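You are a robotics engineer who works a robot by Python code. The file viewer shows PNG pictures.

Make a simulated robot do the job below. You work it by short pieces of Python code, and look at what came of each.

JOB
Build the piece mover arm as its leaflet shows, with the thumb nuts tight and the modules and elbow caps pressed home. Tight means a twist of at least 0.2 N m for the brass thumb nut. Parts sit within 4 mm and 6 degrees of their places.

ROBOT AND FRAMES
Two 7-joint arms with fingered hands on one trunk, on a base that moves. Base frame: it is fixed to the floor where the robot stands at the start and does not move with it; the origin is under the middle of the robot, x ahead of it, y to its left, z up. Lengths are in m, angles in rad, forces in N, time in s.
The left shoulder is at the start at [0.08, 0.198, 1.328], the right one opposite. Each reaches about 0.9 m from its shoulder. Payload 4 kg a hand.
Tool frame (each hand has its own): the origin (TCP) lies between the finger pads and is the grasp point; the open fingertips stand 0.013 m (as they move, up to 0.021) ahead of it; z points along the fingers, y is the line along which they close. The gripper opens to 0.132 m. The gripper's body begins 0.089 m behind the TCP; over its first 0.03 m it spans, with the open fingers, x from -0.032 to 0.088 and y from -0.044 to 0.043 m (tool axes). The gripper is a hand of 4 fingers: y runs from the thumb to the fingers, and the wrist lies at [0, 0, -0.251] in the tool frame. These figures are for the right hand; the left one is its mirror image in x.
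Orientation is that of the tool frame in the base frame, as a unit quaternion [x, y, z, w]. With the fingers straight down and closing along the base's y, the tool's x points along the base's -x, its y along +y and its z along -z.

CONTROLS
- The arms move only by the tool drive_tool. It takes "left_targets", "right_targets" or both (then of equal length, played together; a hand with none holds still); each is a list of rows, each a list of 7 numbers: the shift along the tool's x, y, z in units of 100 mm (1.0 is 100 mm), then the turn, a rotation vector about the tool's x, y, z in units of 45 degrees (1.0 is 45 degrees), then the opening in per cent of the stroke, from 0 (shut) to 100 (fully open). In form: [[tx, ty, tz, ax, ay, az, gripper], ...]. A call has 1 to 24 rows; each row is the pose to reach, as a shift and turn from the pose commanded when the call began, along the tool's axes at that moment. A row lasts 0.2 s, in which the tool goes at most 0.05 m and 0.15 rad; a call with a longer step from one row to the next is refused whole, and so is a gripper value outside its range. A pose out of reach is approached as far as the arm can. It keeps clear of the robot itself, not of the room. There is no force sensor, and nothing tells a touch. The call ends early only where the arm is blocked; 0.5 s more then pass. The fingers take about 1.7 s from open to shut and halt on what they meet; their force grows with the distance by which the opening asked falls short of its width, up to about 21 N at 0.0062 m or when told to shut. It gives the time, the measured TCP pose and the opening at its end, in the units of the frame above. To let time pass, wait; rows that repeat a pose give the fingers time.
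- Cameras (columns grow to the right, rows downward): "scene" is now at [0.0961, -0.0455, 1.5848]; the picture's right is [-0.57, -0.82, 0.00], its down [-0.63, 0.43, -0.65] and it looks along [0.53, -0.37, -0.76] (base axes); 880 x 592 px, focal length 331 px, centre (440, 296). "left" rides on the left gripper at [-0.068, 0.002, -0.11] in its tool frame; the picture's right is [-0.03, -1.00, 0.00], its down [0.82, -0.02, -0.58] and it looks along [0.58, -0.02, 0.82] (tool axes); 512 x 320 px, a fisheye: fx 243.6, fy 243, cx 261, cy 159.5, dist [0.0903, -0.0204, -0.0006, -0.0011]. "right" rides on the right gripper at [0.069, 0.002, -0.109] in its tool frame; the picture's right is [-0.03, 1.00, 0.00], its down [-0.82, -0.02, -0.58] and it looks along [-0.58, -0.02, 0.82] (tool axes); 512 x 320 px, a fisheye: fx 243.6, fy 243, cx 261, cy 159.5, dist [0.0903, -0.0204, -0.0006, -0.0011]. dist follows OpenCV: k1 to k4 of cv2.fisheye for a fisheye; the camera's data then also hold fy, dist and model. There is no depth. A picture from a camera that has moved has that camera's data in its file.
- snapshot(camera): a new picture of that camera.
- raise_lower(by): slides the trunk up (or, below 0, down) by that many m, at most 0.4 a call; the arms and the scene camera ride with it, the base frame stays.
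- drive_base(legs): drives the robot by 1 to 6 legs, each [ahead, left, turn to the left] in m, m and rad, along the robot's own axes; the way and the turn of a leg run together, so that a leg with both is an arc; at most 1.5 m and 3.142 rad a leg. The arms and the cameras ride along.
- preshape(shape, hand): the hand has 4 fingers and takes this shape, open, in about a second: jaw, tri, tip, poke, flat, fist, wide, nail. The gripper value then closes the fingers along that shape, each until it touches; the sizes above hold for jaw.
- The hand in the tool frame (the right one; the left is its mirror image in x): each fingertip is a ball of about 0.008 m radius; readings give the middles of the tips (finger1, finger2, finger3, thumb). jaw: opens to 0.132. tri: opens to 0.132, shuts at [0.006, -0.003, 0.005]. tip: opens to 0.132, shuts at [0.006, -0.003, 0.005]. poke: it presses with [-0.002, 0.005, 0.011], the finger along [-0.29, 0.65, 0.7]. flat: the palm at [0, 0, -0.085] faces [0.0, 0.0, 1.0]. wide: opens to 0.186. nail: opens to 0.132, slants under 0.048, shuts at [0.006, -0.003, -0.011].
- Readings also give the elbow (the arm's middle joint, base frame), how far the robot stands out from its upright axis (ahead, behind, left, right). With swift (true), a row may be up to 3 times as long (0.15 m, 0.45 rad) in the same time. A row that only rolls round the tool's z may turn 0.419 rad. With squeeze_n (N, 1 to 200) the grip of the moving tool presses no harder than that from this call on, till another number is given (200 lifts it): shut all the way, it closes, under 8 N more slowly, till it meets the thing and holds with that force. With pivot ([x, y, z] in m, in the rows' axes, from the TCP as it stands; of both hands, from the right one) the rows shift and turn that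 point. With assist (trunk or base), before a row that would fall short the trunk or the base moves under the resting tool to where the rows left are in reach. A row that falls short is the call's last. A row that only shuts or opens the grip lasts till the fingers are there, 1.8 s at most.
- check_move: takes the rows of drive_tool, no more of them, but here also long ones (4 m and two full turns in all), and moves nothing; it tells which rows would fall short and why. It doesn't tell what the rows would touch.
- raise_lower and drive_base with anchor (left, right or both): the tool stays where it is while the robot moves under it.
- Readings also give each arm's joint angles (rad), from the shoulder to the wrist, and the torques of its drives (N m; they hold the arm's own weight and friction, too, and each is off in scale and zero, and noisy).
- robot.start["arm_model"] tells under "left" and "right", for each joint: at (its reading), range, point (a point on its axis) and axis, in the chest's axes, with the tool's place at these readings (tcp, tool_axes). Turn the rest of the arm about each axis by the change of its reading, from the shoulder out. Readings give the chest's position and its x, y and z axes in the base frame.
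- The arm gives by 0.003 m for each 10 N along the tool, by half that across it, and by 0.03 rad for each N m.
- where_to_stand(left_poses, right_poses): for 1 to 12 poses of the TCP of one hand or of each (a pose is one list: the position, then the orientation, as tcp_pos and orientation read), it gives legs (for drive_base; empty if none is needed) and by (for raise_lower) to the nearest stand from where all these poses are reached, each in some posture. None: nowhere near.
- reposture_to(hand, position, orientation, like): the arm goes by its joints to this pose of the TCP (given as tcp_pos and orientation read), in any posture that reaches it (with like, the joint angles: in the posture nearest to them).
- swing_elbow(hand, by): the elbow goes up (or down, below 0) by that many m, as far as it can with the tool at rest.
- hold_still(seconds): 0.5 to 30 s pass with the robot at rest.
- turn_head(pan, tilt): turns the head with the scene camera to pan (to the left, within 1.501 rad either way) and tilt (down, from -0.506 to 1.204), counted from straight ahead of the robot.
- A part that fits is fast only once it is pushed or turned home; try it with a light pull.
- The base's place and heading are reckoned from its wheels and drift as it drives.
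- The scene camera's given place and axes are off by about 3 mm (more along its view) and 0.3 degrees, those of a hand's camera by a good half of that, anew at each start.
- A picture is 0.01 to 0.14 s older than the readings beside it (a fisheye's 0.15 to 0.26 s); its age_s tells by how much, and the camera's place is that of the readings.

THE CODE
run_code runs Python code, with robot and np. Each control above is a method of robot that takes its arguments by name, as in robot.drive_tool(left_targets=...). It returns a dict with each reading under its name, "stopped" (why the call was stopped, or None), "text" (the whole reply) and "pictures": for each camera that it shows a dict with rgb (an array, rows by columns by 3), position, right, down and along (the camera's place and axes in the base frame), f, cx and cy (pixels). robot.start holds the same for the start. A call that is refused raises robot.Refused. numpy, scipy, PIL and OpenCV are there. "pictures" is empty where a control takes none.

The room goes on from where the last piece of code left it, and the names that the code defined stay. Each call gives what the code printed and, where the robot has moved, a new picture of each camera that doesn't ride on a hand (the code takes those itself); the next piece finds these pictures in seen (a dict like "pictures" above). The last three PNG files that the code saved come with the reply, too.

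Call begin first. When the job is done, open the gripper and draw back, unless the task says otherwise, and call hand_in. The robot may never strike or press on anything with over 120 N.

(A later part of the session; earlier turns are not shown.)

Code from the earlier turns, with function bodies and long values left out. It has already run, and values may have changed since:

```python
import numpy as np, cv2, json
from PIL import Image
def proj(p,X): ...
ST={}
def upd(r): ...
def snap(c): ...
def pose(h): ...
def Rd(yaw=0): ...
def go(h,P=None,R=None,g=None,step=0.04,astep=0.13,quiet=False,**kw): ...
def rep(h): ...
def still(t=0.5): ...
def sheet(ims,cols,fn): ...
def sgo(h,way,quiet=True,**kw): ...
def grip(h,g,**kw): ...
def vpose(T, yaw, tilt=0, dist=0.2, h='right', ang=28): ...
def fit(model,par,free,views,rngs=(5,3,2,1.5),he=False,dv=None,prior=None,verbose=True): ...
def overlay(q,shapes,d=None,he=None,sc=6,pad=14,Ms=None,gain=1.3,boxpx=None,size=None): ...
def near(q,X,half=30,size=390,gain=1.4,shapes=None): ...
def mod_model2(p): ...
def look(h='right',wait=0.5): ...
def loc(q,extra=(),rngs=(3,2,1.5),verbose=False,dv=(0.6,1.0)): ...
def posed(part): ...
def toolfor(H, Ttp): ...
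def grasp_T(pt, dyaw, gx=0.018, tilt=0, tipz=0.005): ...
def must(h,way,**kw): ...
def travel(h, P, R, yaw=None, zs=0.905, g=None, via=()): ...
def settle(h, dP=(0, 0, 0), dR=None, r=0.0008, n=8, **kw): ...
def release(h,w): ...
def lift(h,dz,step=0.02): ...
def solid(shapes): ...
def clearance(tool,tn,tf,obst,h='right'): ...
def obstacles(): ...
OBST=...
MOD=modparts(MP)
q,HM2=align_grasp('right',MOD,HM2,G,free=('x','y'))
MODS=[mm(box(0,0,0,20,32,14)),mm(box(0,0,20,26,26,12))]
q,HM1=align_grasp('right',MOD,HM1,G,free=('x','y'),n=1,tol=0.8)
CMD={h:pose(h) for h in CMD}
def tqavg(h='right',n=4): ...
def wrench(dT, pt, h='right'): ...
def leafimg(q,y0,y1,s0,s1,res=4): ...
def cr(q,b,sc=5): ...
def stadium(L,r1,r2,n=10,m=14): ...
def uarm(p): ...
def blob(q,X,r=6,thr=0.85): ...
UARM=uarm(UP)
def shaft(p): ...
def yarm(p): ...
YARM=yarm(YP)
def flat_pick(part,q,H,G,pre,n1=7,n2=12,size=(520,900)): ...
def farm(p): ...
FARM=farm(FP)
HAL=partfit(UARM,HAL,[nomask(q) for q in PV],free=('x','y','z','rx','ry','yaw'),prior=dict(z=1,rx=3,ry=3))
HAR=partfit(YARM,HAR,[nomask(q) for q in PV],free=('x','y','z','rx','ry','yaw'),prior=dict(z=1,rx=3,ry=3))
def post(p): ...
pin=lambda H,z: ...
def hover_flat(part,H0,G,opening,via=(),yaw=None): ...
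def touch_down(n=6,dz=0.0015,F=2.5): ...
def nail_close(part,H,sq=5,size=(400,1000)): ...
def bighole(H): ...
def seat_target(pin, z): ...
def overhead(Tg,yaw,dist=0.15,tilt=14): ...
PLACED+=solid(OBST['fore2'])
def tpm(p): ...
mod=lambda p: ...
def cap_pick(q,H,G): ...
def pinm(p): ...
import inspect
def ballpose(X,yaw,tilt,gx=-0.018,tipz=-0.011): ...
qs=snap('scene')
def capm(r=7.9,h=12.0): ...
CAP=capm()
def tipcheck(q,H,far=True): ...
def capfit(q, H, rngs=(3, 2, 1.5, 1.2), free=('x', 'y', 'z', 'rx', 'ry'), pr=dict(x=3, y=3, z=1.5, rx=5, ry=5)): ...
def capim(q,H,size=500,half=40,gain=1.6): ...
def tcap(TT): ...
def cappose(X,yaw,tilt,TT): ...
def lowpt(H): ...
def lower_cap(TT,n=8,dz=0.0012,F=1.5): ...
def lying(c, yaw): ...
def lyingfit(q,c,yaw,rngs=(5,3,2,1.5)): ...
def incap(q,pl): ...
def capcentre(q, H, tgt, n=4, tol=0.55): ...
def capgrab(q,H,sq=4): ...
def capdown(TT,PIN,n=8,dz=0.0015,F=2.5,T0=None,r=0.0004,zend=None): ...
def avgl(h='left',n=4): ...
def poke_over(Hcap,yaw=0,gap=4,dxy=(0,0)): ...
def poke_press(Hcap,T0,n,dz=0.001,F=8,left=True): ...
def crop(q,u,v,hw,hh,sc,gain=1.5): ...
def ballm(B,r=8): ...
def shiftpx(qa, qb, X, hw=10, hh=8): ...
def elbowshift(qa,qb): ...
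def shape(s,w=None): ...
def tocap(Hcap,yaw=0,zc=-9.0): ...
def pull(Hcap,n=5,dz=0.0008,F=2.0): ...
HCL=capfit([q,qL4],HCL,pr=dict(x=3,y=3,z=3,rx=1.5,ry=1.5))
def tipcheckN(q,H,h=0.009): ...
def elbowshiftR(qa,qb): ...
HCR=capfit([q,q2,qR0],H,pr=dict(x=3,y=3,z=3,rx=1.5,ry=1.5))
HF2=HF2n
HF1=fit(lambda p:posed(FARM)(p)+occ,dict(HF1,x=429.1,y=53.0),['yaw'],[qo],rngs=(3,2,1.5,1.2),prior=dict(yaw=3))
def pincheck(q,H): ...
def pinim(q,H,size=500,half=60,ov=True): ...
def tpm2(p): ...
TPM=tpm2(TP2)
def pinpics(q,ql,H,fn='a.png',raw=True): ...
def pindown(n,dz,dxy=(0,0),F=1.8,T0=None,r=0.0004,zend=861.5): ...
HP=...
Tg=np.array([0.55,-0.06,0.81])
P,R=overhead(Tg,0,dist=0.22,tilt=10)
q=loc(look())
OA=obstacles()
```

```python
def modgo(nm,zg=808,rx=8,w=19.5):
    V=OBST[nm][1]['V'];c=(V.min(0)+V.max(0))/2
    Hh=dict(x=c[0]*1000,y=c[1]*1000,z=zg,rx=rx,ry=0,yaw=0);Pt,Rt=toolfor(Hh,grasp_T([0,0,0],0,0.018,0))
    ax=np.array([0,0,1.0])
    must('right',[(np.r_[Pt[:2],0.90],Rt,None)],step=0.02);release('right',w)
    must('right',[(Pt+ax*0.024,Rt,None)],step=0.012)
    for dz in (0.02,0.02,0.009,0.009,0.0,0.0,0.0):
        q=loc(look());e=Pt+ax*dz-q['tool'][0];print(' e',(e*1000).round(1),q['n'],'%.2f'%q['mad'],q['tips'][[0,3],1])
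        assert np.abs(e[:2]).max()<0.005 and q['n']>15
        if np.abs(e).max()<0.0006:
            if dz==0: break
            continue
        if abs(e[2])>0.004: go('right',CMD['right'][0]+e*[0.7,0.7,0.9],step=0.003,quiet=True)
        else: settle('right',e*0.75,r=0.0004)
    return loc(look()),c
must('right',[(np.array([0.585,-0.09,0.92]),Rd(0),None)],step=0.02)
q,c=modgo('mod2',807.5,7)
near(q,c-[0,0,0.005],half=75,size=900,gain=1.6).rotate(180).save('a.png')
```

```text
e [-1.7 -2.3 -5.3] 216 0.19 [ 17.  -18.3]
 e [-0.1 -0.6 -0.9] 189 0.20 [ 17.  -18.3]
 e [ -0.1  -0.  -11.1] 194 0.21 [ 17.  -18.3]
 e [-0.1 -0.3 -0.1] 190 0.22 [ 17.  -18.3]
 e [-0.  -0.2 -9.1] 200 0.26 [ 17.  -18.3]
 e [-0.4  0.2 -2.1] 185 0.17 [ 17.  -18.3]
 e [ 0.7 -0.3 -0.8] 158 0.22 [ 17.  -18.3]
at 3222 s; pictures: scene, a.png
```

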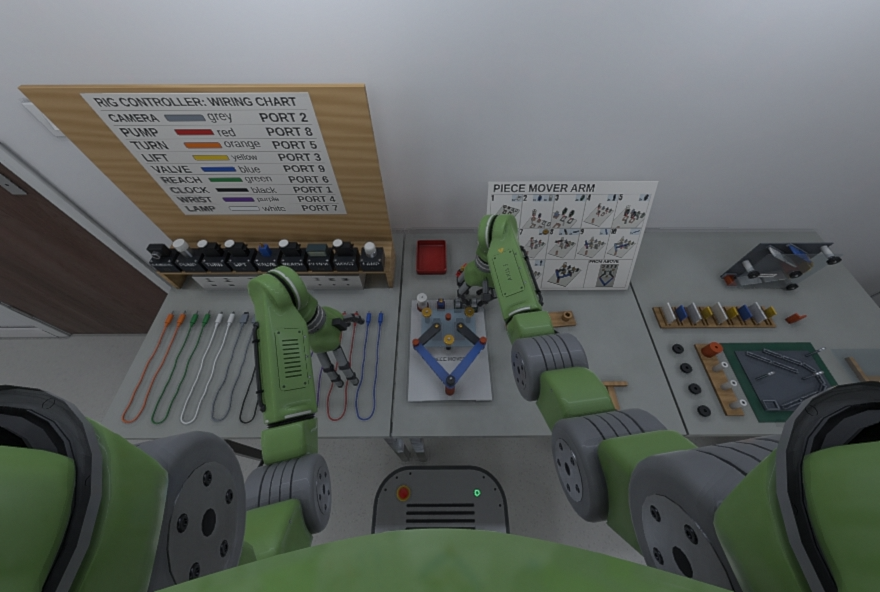

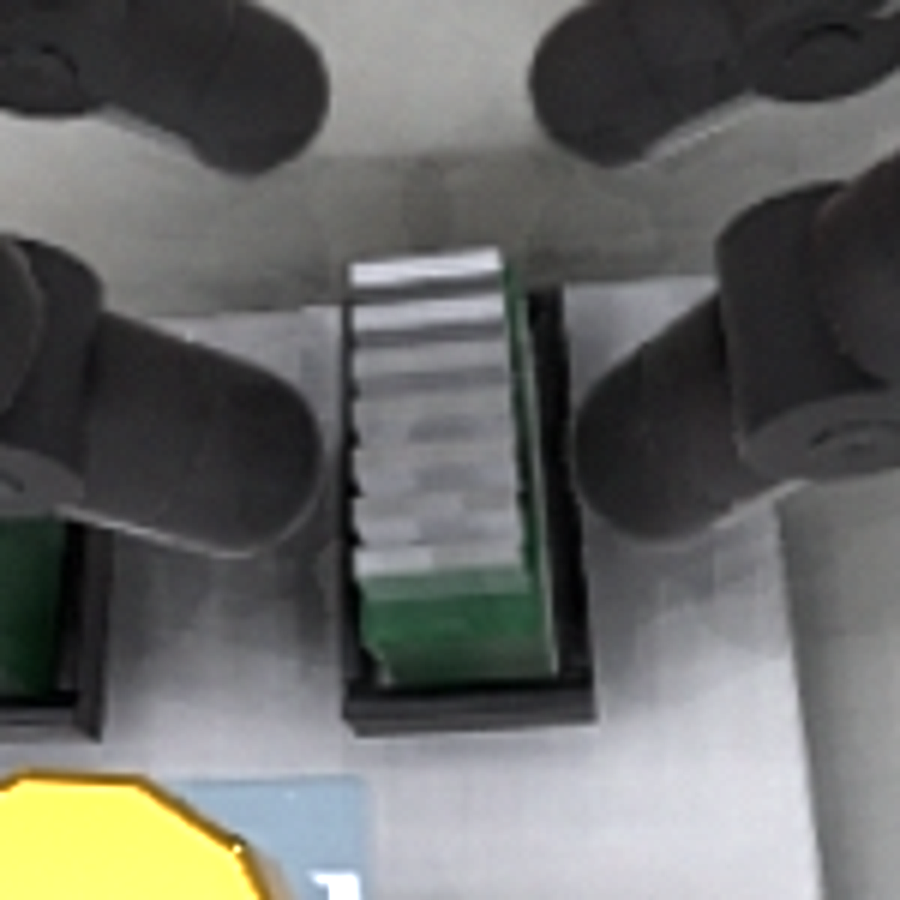

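```python
def modpull(c,n=5,F=1.5):
    grip('right',0,squeeze_n=5);still(0.5);T0=tqavg('right',3)
    q0=loc(look());z0=q0['tool'][0][2];print('tips',q0['tips'][[0,3]].round(1).tolist(),q0['n'])
    for k in range(n):
        go('right',CMD['right'][0]+[0,0,0.0008],step=0.002,quiet=True);q=loc(look());w=wrench(tqavg('right',2)-T0,np.zeros(3))[:3]
        print('cmd up %.1f tool up %.1f (kin %.1f)'%(0.8*(k+1),(q['tool'][0][2]-z0)*1000,(pose('right')[0][2]-CMD['right'][0][2])*1000),'F',w.round(1),q['tips'][[0,3]].round(1).tolist())
        if w[2]>F or q['tool'][0][2]-z0>0.0028: break
    X=np.array([c[0]-0.012,c[1],0.802])
    sheet([near(a,X,half=45,size=700,gain=1.8,shapes=[dict(s,draw='tbsf') for s in MS]).rotate(180) for a in (q0,q)],2,'a.png');return q0,q,k+1
V=OBST['mod2'][0]['V'];MS=[dict(OBST['mod2'][0]),dict(OBST['mod2'][1])]
q0,q,k=modpull(c)
```

```text
tips [[17.5, 12.3, 5.0], [19.5, -13.3, 4.1]] 182
cmd up 0.8 tool up 0.7 (kin 0.9) F [-0.8 -0.1  2.1] [[17.5, 12.3, 5.0], [19.5, -13.3, 4.1]]
at 3228 s; pictures: scene, a.png
```

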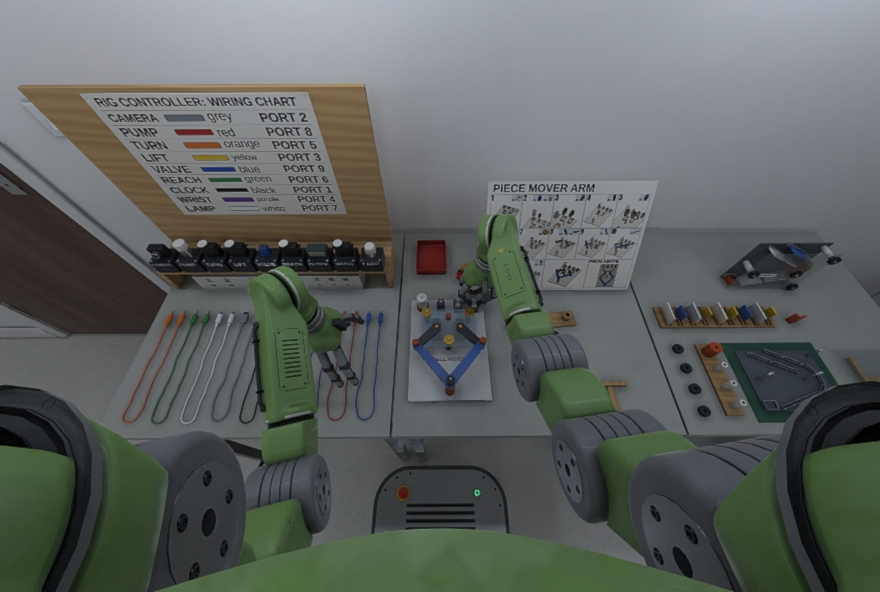

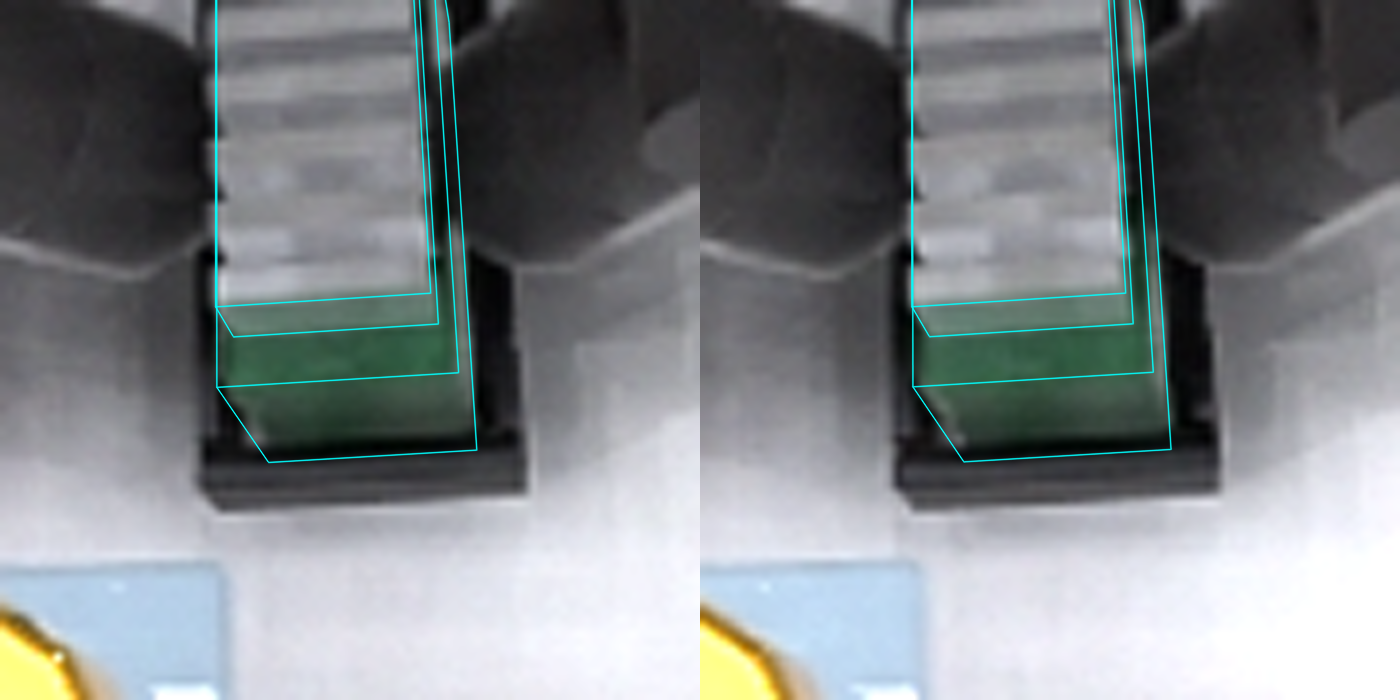

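```python
T1=tqavg('right',3);z0=q0['tool'][0][2];n_=0
for k in range(2):
    go('right',CMD['right'][0]+[0,0,0.0008],step=0.002,quiet=True);n_+=1;q=loc(look());w=wrench(tqavg('right',2)-T1,np.zeros(3))[:3]
    print('tool up %.1f'%((q['tool'][0][2]-z0)*1000),'extra F',w.round(1),q['tips'][[0,3]].round(1).tolist(),q['d'].round(2))
    if w[2]>1.5: break
X=np.array([c[0]-0.012,c[1],0.802])
sheet([near(a,X,half=45,size=700,gain=1.8,shapes=[dict(s,draw='tbsf') for s in MS]).rotate(180) for a in (q0,q)],2,'a.png')
go('right',CMD['right'][0]+[0,0,-0.0008*(n_+1)+0.0004],step=0.002,quiet=True)
release('right',19.5);lift('right',0.03,step=0.005)
q=loc(look());print(q['d'].round(2),q['mad'])
near(q,X,half=60,size=700,gain=1.6,shapes=[dict(s,draw='tbsf') for s in MS]).rotate(180).save('b.png')
```

```text
tool up 1.7 extra F [-1.4 -0.4  0.9] [[17.5, 12.3, 5.0], [19.0, -14.1, 5.3]] [-0.18  0.25  0.24  0.02  0.28 -0.73]
tool up 2.7 extra F [ 0.3 -0.5 -0. ] [[17.5, 12.3, 5.0], [19.4, -12.4, 5.9]] [-0.13 -0.03  0.24  0.06  0.13 -0.22]
[ 0.56  0.29  0.35 -0.2   0.14  0.52] 0.19565540022822495
at 3238 s; pictures: scene, a.png, b.png
```

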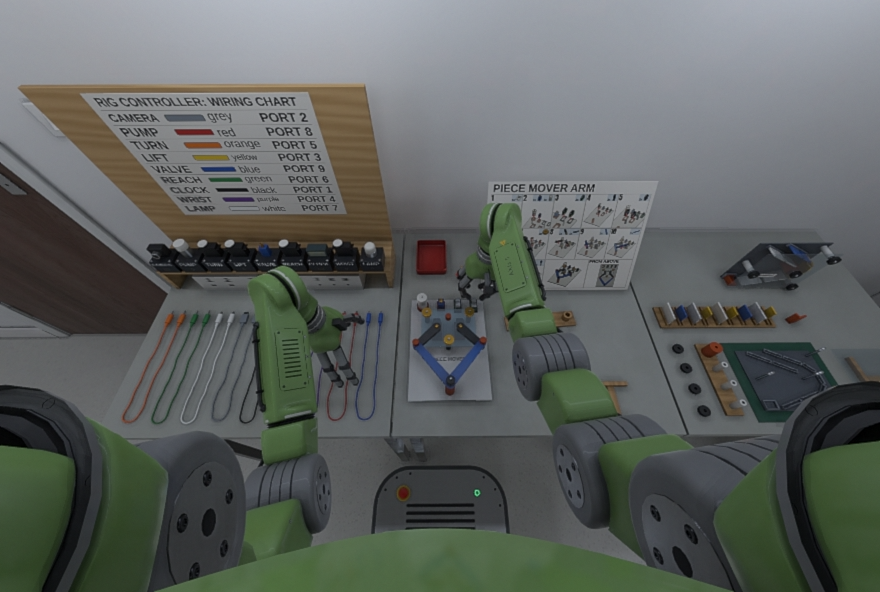

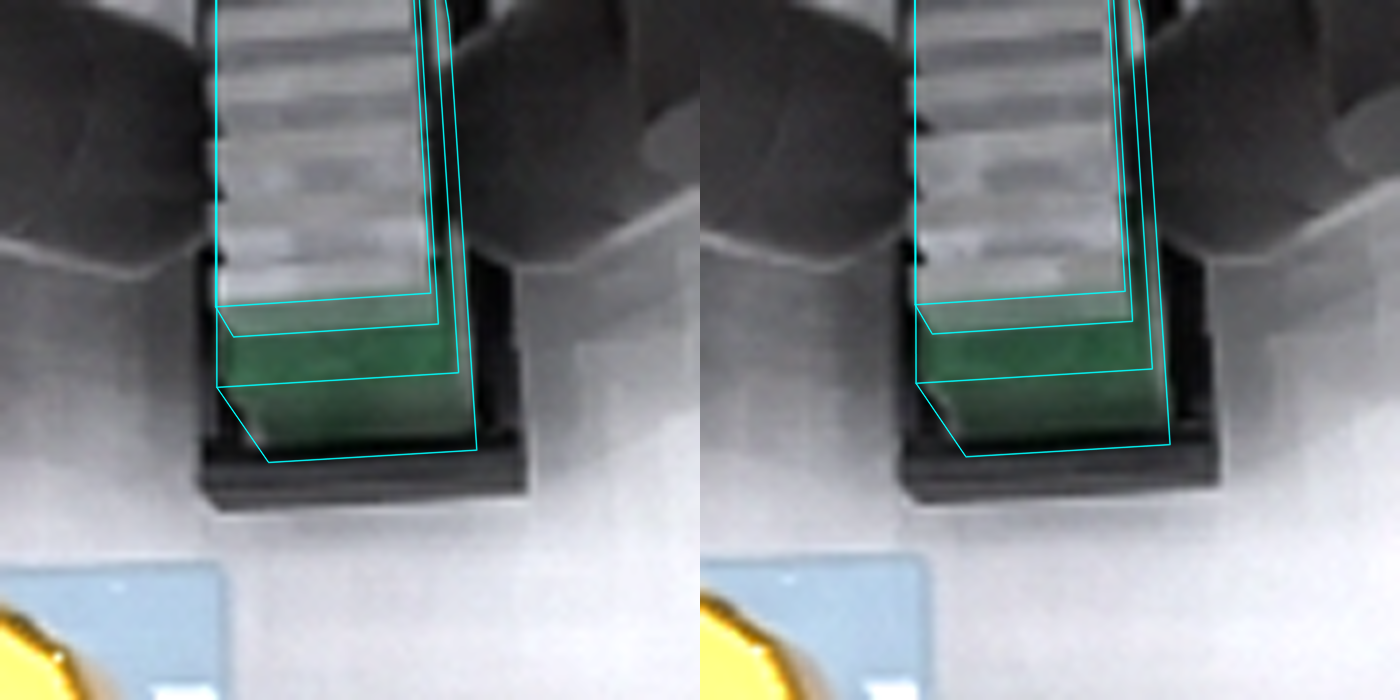

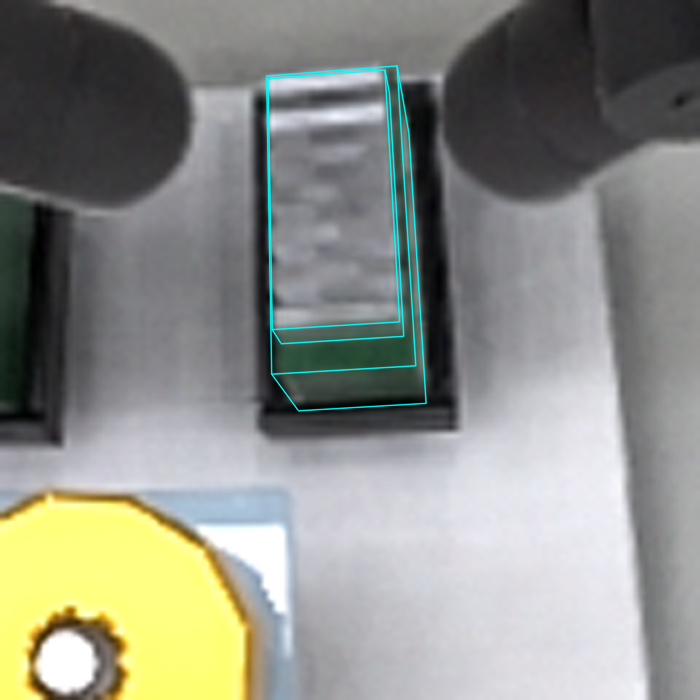

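```python
lift('right',0.05)
q,c=modgo('mod1',808.3,8,w=19)
near(q,c-[0,0,0.005],half=85,size=900,gain=1.5).rotate(180).save('b.png')
MS=[dict(OBST['mod1'][0]),dict(OBST['mod1'][1])]
q0,q,k=modpull(c,n=4,F=3.0)
```

```text
e [-0.3 -1.7 -6.2] 148 0.17 [ 17.7 -18.2]
 e [-0.5 -0.9 -0.7] 156 0.15 [ 17.7 -18.2]
 e [ -0.4  -0.7 -11.1] 158 0.12 [ 17.7 -18.2]
 e [ 0.2 -0.1 -0.8] 131 0.20 [ 17.7 -18.2]
 e [ 0.   0.6 -8.9] 151 0.18 [ 17.7 -18.2]
 e [-0.1 -0.6 -1.2] 99 0.14 [ 17.7 -18.2]
 e [-0.1  0.8 -0.7] 102 0.14 [ 17.7 -18.2]
tips [[17.7, 13.0, 5.2], [18.7, -13.4, 5.1]] 108
cmd up 0.8 tool up 0.6 (kin 3.0) F [-0.   0.5  2.1] [[17.7, 13.0, 5.2], [18.9, -14.0, 4.6]]
cmd up 1.6 tool up 1.0 (kin 2.5) F [ 0.1 -0.7  3.1] [[19.1, 13.0, 4.8], [18.4, -13.4, 4.7]]
at 3265 s; pictures: scene, b.png, a.png
```

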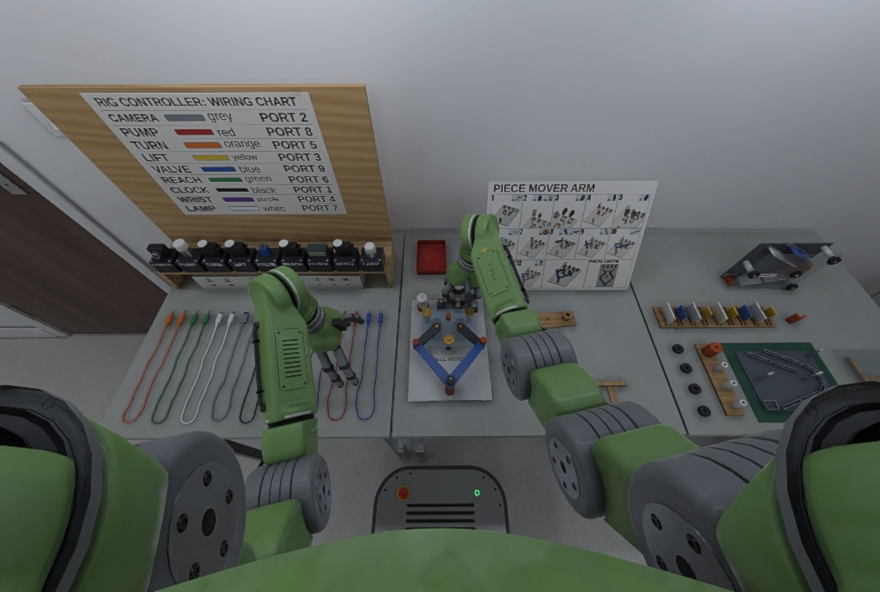

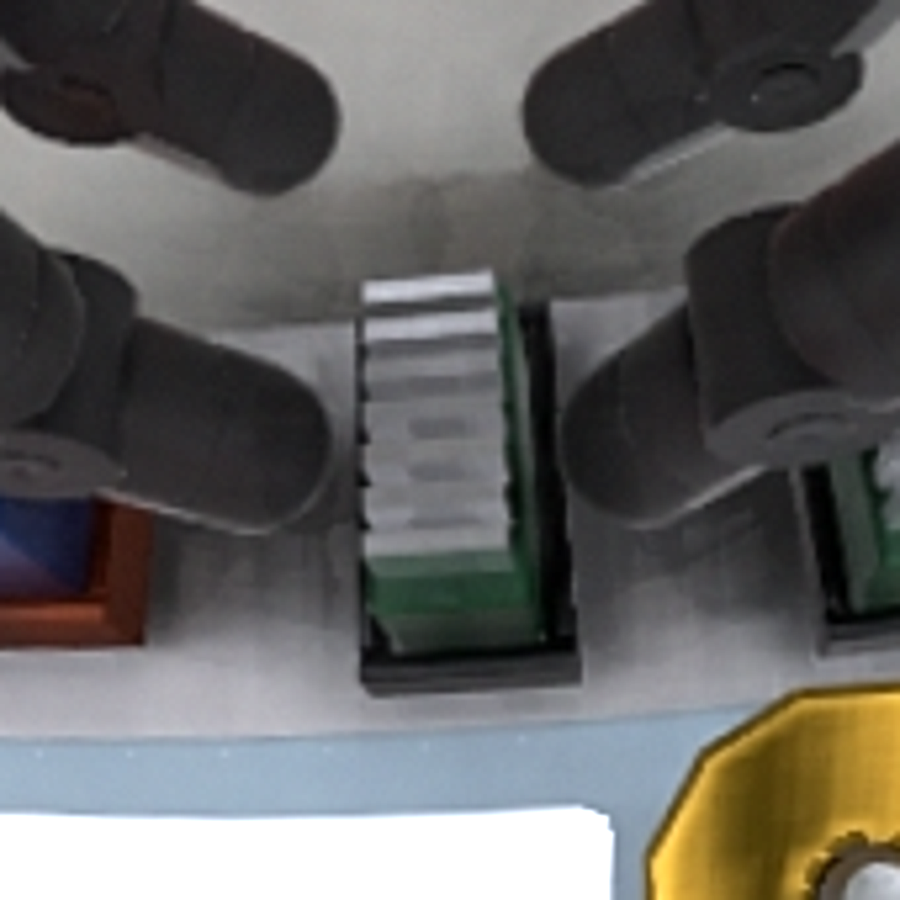

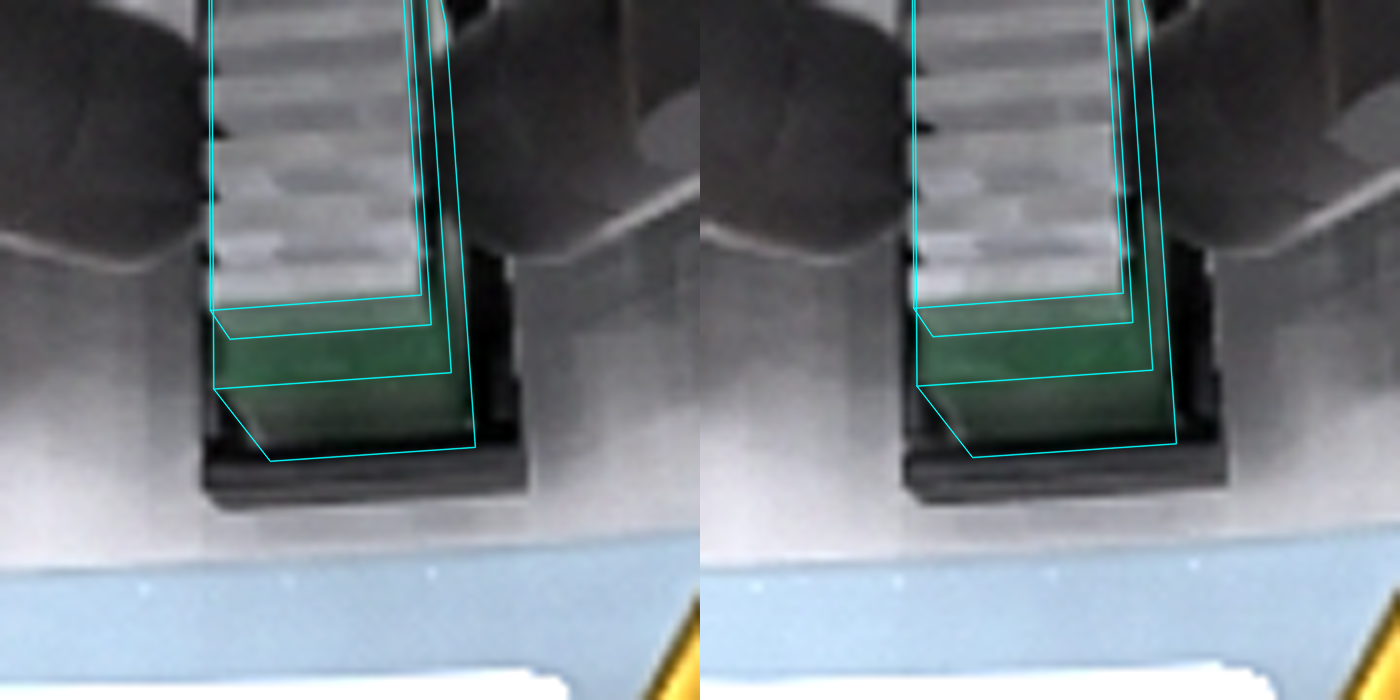

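```python
T1=tqavg('right',3);z0=q0['tool'][0][2];n_=0
for k in range(2):
    go('right',CMD['right'][0]+[0,0,0.0008],step=0.002,quiet=True);n_+=1;q=loc(look());w=wrench(tqavg('right',2)-T1,np.zeros(3))[:3]
    print('tool up %.1f'%((q['tool'][0][2]-z0)*1000),'extra F',w.round(1),q['tips'][[0,3]].round(1).tolist(),q['d'].round(2))
    if w[2]>1.5: break
X=np.array([c[0]-0.012,c[1],0.802])
sheet([near(a,X,half=45,size=700,gain=1.8,shapes=[dict(s,draw='tbsf') for s in MS]).rotate(180) for a in (q0,q)],2,'a.png')
go('right',CMD['right'][0]+[0,0,-0.001],step=0.002,quiet=True)
release('right',19);lift('right',0.035,step=0.005);lift('right',0.05)
q=loc(look());print(q['d'].round(2),q['mad'])
sh=[dict(s,draw='tbsf') for k in ('mod1','mod2','valve') for s in OBST[k]]
near(q,np.array([0.567,-0.05,0.805]),half=95,size=950,gain=1.4,shapes=sh).rotate(180).save('b.png')
```

```text
tool up 1.0 extra F [-0.1 -0.1  0.6] [[19.1, 13.0, 4.8], [18.4, -13.4, 4.7]] [ 0.22  0.11  0.59 -0.09  0.19  0.05]
tool up 1.9 extra F [-0.1  1.1  0.8] [[17.4, 12.2, 5.0], [18.8, -14.0, 5.1]] [ 0.51  0.75  0.54 -0.25  0.39 -0.21]
[-0.12  0.   -0.2   0.05 -0.02  0.01] 0.19091237009454176
at 3275 s; pictures: scene, a.png, b.png
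```

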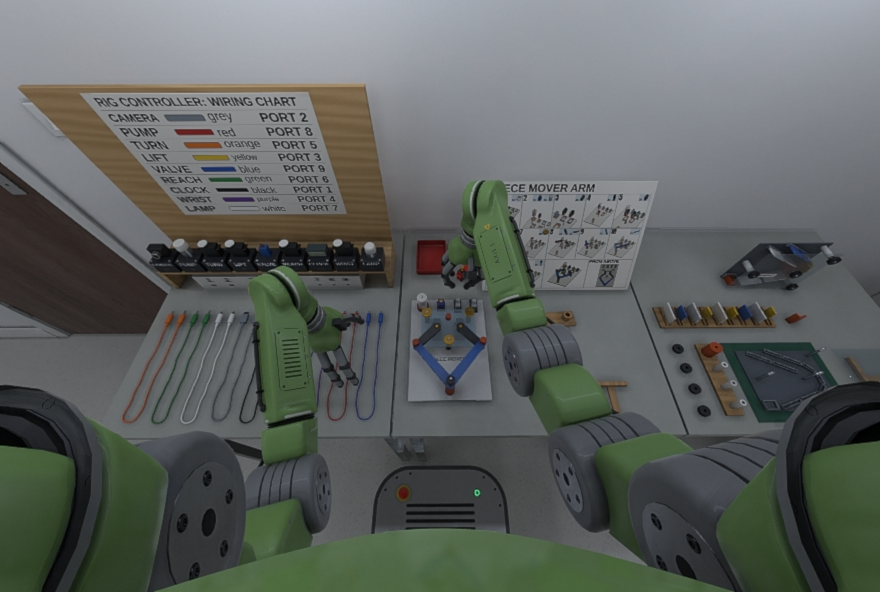

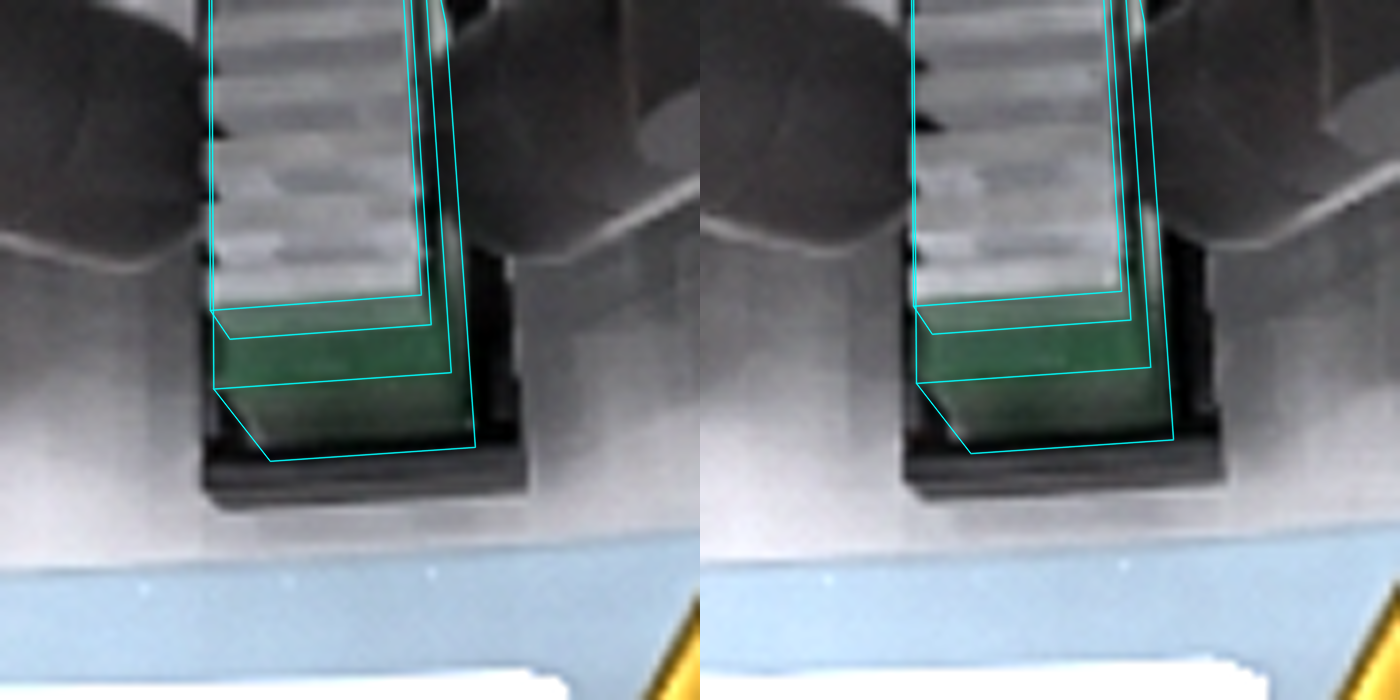

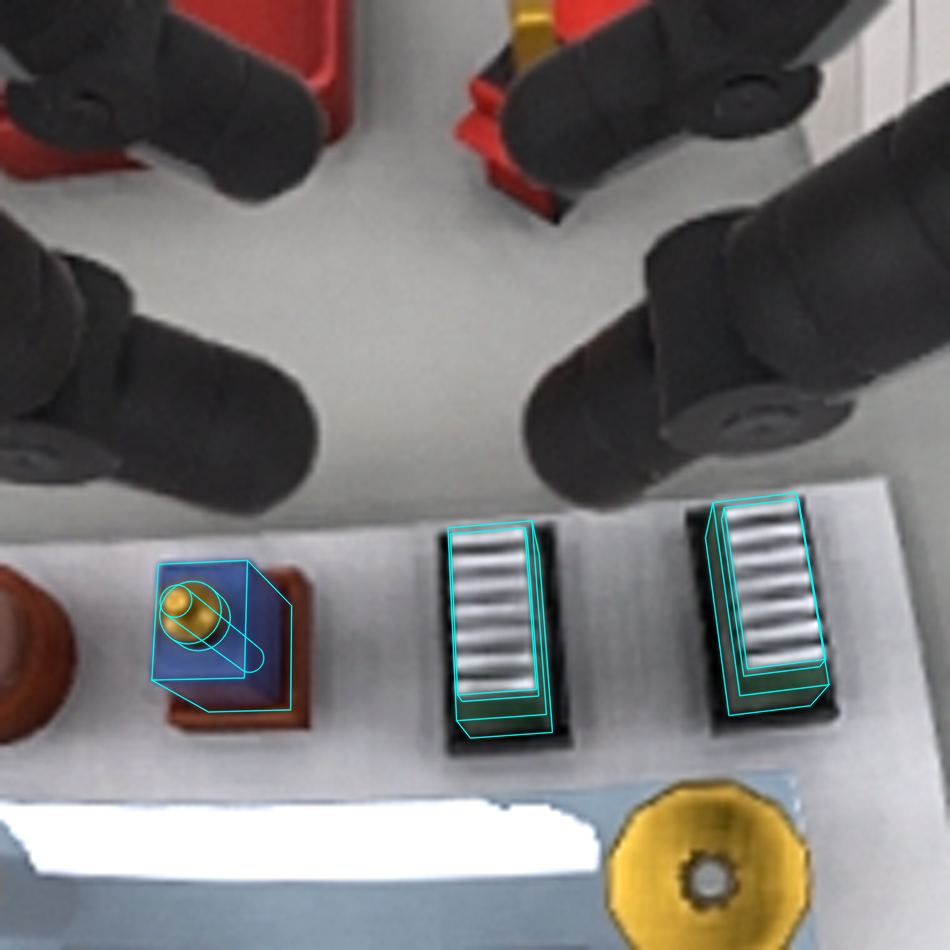

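```python
must('right',[(np.array([0.53,-0.04,0.96]),Rd(0),None)],step=0.025);release('right',132)
Tg=np.array([0.45,-0.027,0.83]);P,R=overhead(Tg,0,dist=0.28,tilt=12);must('right',[(P,R,None)],step=0.025)
qA=loc(look());print(qA['n'],qA['mad'],qA['d'].round(2))
HF1=fit(lambda p:posed(FARM)(p)+[{k:v for k,v in dict(S,solid=True).items() if k!='feat'} for S in posed(FARM)(HF2)+posed(TPM)(HP)+posed(CAP)(HCL)],HF1,['yaw'],[qA],rngs=(3,2,1.5),prior=dict(yaw=3))
HF2=fit(lambda p:posed(FARM)(p)+[{k:v for k,v in dict(S,solid=True).items() if k!='feat'} for S in posed(TPM)(HP)+posed(CAP)(HCR)],HF2,['yaw'],[qA],rngs=(3,2,1.5),prior=dict(yaw=3))
print(bighole(HF1),bighole(HF2))
sh=posed(FARM)(HF1)[:1]+posed(FARM)(HF2)[:1]+posed(UARM)(HAL)[:1]+posed(YARM)(HAR)[:1]+posed(CAP)(HCL)+posed(CAP)(HCR)+posed(TPM)(HP)[:1]+[dict(s,draw='tbsf') for k in ('mod1','mod2','valve','pump','nutR','nutL','nutF','deck') for s in (OBST[k] if isinstance(OBST[k],list) else [OBST[k]])[:1]]
im=overlay(qA,sh,size=(800,1100),gain=1.3,pad=20).rotate(180)
uv=np.concatenate([proj(qA,S['V']) for S in sh]);lo=np.maximum(uv.min(0)-20,0).astype(int);hi=np.minimum(uv.max(0)+20,[512,320]).astype(int)
raw=Image.fromarray(np.clip(qA['rgb'][lo[1]:hi[1],lo[0]:hi[0]]*1.3,0,255).astype(np.uint8)).resize(im.size,Image.BICUBIC).rotate(180)
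sheet([im,raw],2,'a.png')
P,R=vpose(np.array([0.645,-0.39,0.82]),0,-12,0.19);print(P)
travel('right',P,R,yaw=0,zs=0.96)
qB=look();Image.fromarray(np.clip(qB['rgb']*1.2,0,255).astype(np.uint8)).resize((1536,960),Image.BICUBIC).rotate(180).save('b.png')
```

```text
157 0.24014385258588797 [ 0.25  0.49  0.05 -0.44  0.24 -0.13]
n [17] mad 0.49 yaw=-141.05(0.60)
n [16] mad 0.74 yaw=141.79(0.57)
[-1.0637  1.928   0.7631] [-1.4149 -1.0605  8.9773]
[ 0.6127 -0.3924  0.8723]
at 3284 s; pictures: scene, a.png, b.png
```

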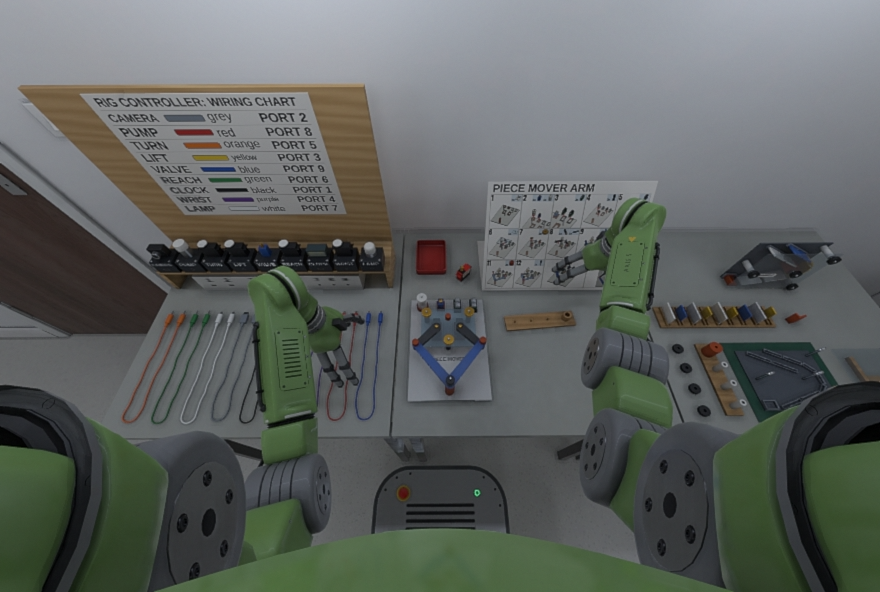

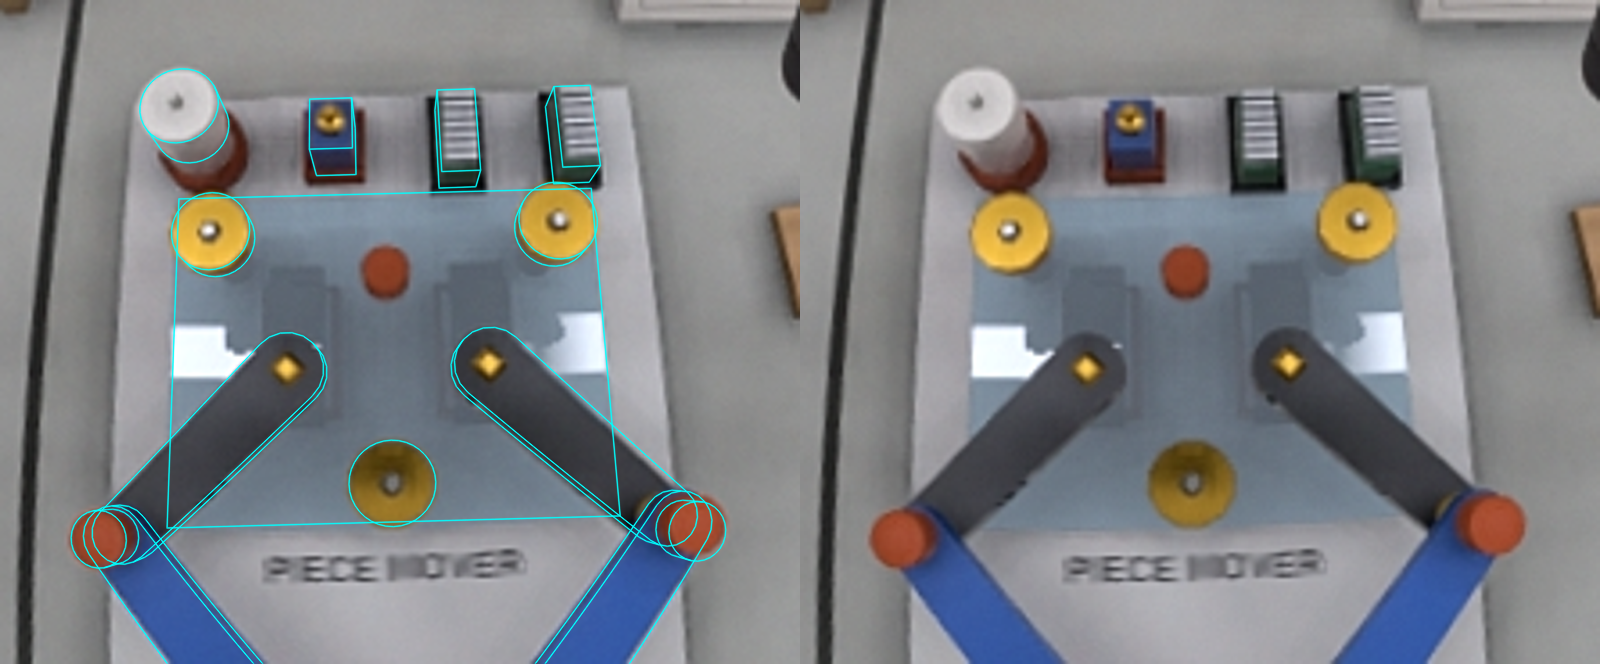

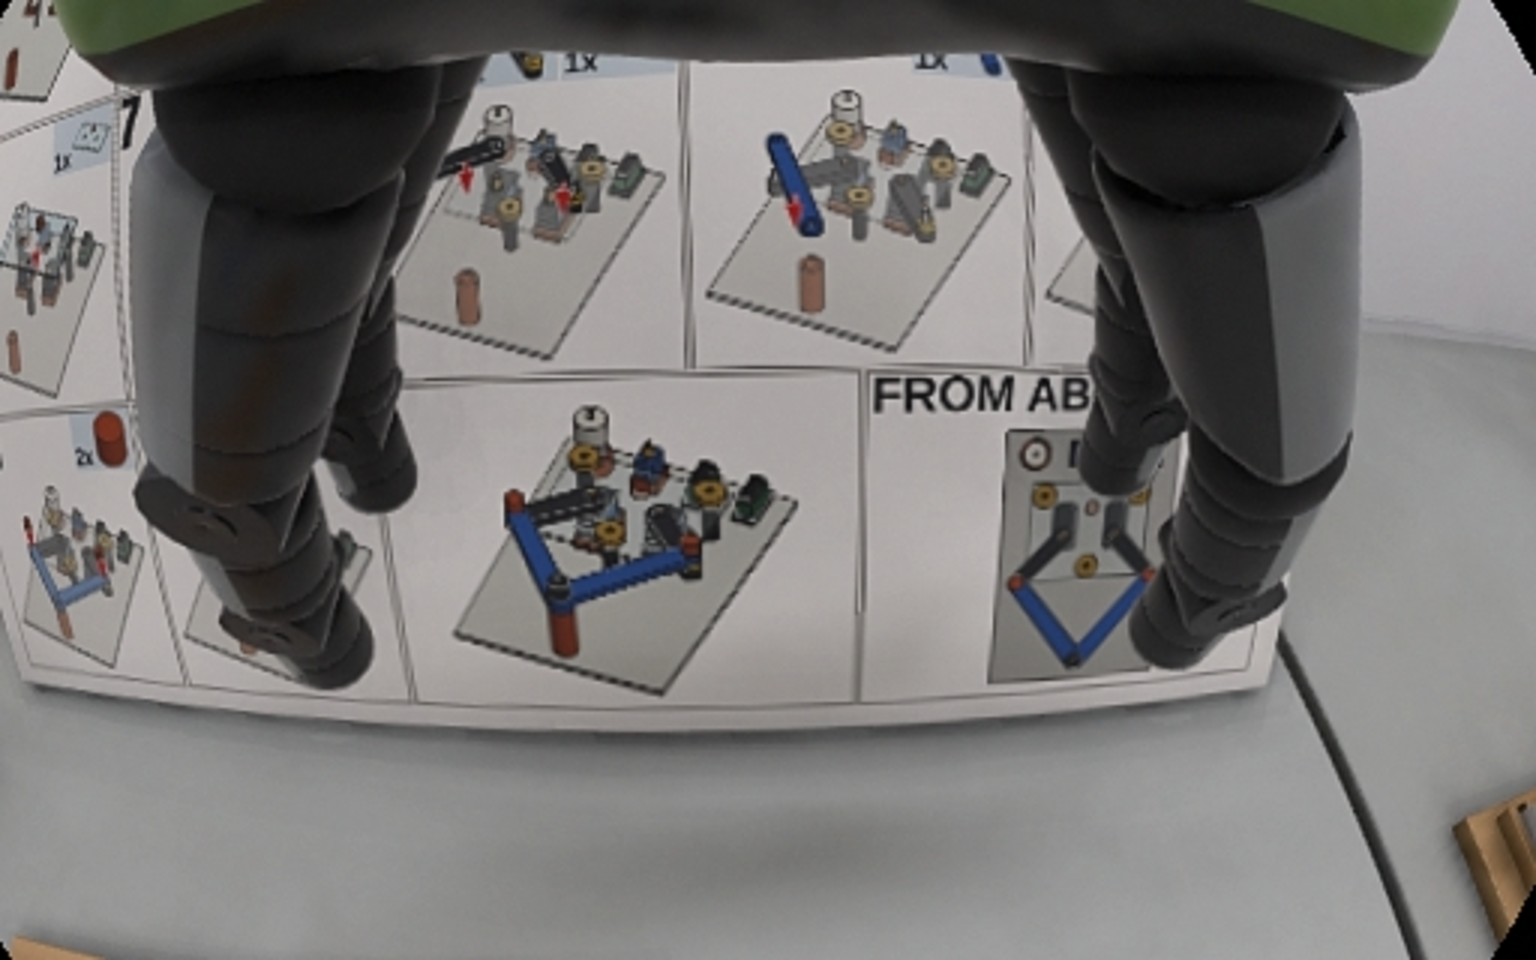

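```python
must('right',[(np.array([0.56,-0.38,0.95]),Rd(0),None),(np.array([0.40,-0.36,1.0]),Rd(0),None)],step=0.03)
qlast=loc(avgl(n=3),posed(TPM)(HP))
P,R=CMD['left'];must('left',[(P+[0,0.01,0.06],R,None),(np.array([0.39,0.29,1.0]),R,None)],step=0.025)
still(3);rep('right');rep('left');print(ST['right_grip_width'],ST['left_grip_width'])
qs=snap('scene')
Image.fromarray(np.clip(qs['rgb']*1.3,0,255).astype(np.uint8)).crop((370,215,670,440)).resize((1400,1050),Image.BICUBIC).save('a.png')
uq,vq=proj(qlast,np.array([0.44,-0.02,0.83]))[0].astype(int)
crop(qlast,uq,vq,115,55,6,1.3).save('b.png')
```

```text
SKIP [array([0.39, 0.29, 1.  ])] left hand would fall short: row 1 (row 1: joint 3, 6 at its end (1 is at the shoulder); short by 0.023 m and 0.0 rad; the last pose is in reach with the trunk moved by 0.05 m; with assist the robot looks for a place from which the rows are in reach)
Traceback (most recent call last):
  File "code282", line 3, in <module>
    P,R=CMD['left'];must('left',[(P+[0,0.01,0.06],R,None),(np.array([0.39,0.29,1.0]),R,None)],step=0.025)
                    ~~~~^^^^^^^^^^^^^^^^^^^^^^^^^^^^^^^^^^^^^^^^^^^^^^^^^^^^^^^^^^^^^^^^^^^^^^^^^^^^^^^^^
  File "code42", line 12, in must
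    if not sgo(h,[w],**kw): raise RuntimeError('unreachable')
                            ^^^^^^^^^^^^^^^^^^^^^^^^^^^^^^^^^
RuntimeError: unreachable
at 3290 s; pictures: scene
```

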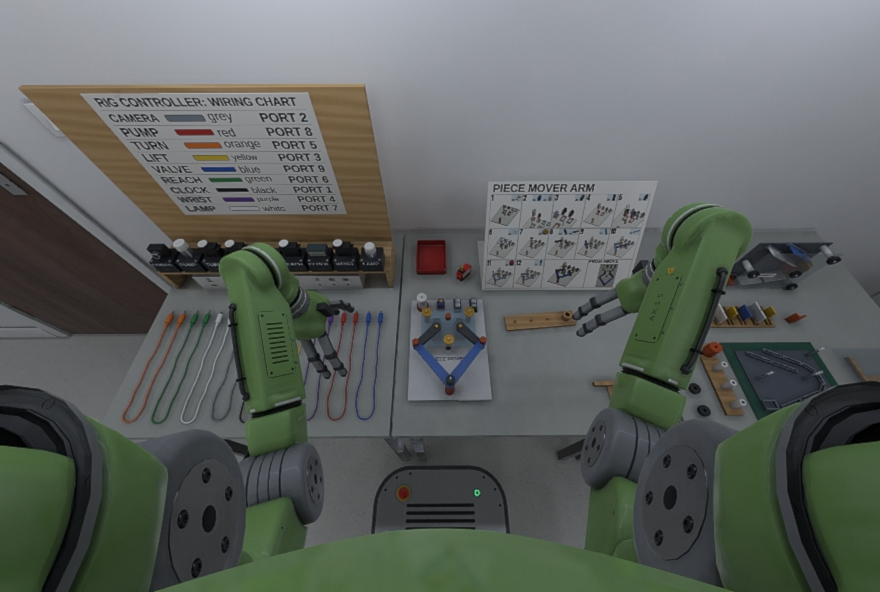

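```python
P,R=CMD['left']
for tgt in ([0.39,0.28,0.96],[0.40,0.27,0.94],[0.405,0.25,0.93]):
    if sgo('left',[(np.array(tgt),R,None)],step=0.025): break
upd(robot.raise_lower(by=0.05));CMD['left']=pose('left');CMD['right']=pose('right')
still(3);print(pose('right')[0],pose('left')[0],ST['right_grip_width'],ST['left_grip_width'])
qs=snap('scene')
Image.fromarray(np.clip(qs['rgb']*1.3,0,255).astype(np.uint8)).crop((370,225,670,450)).resize((1400,1050),Image.BICUBIC).save('a.png')
uq,vq=proj(qlast,np.array([0.44,-0.02,0.83]))[0].astype(int)
crop(qlast,uq,vq,115,50,6,1.3).save('b.png')
```

```text
[ 0.401  -0.358   1.0483] [0.3907 0.278  1.011 ] 0.1305 0.132
at 3295 s; pictures: scene, a.png, b.png
```

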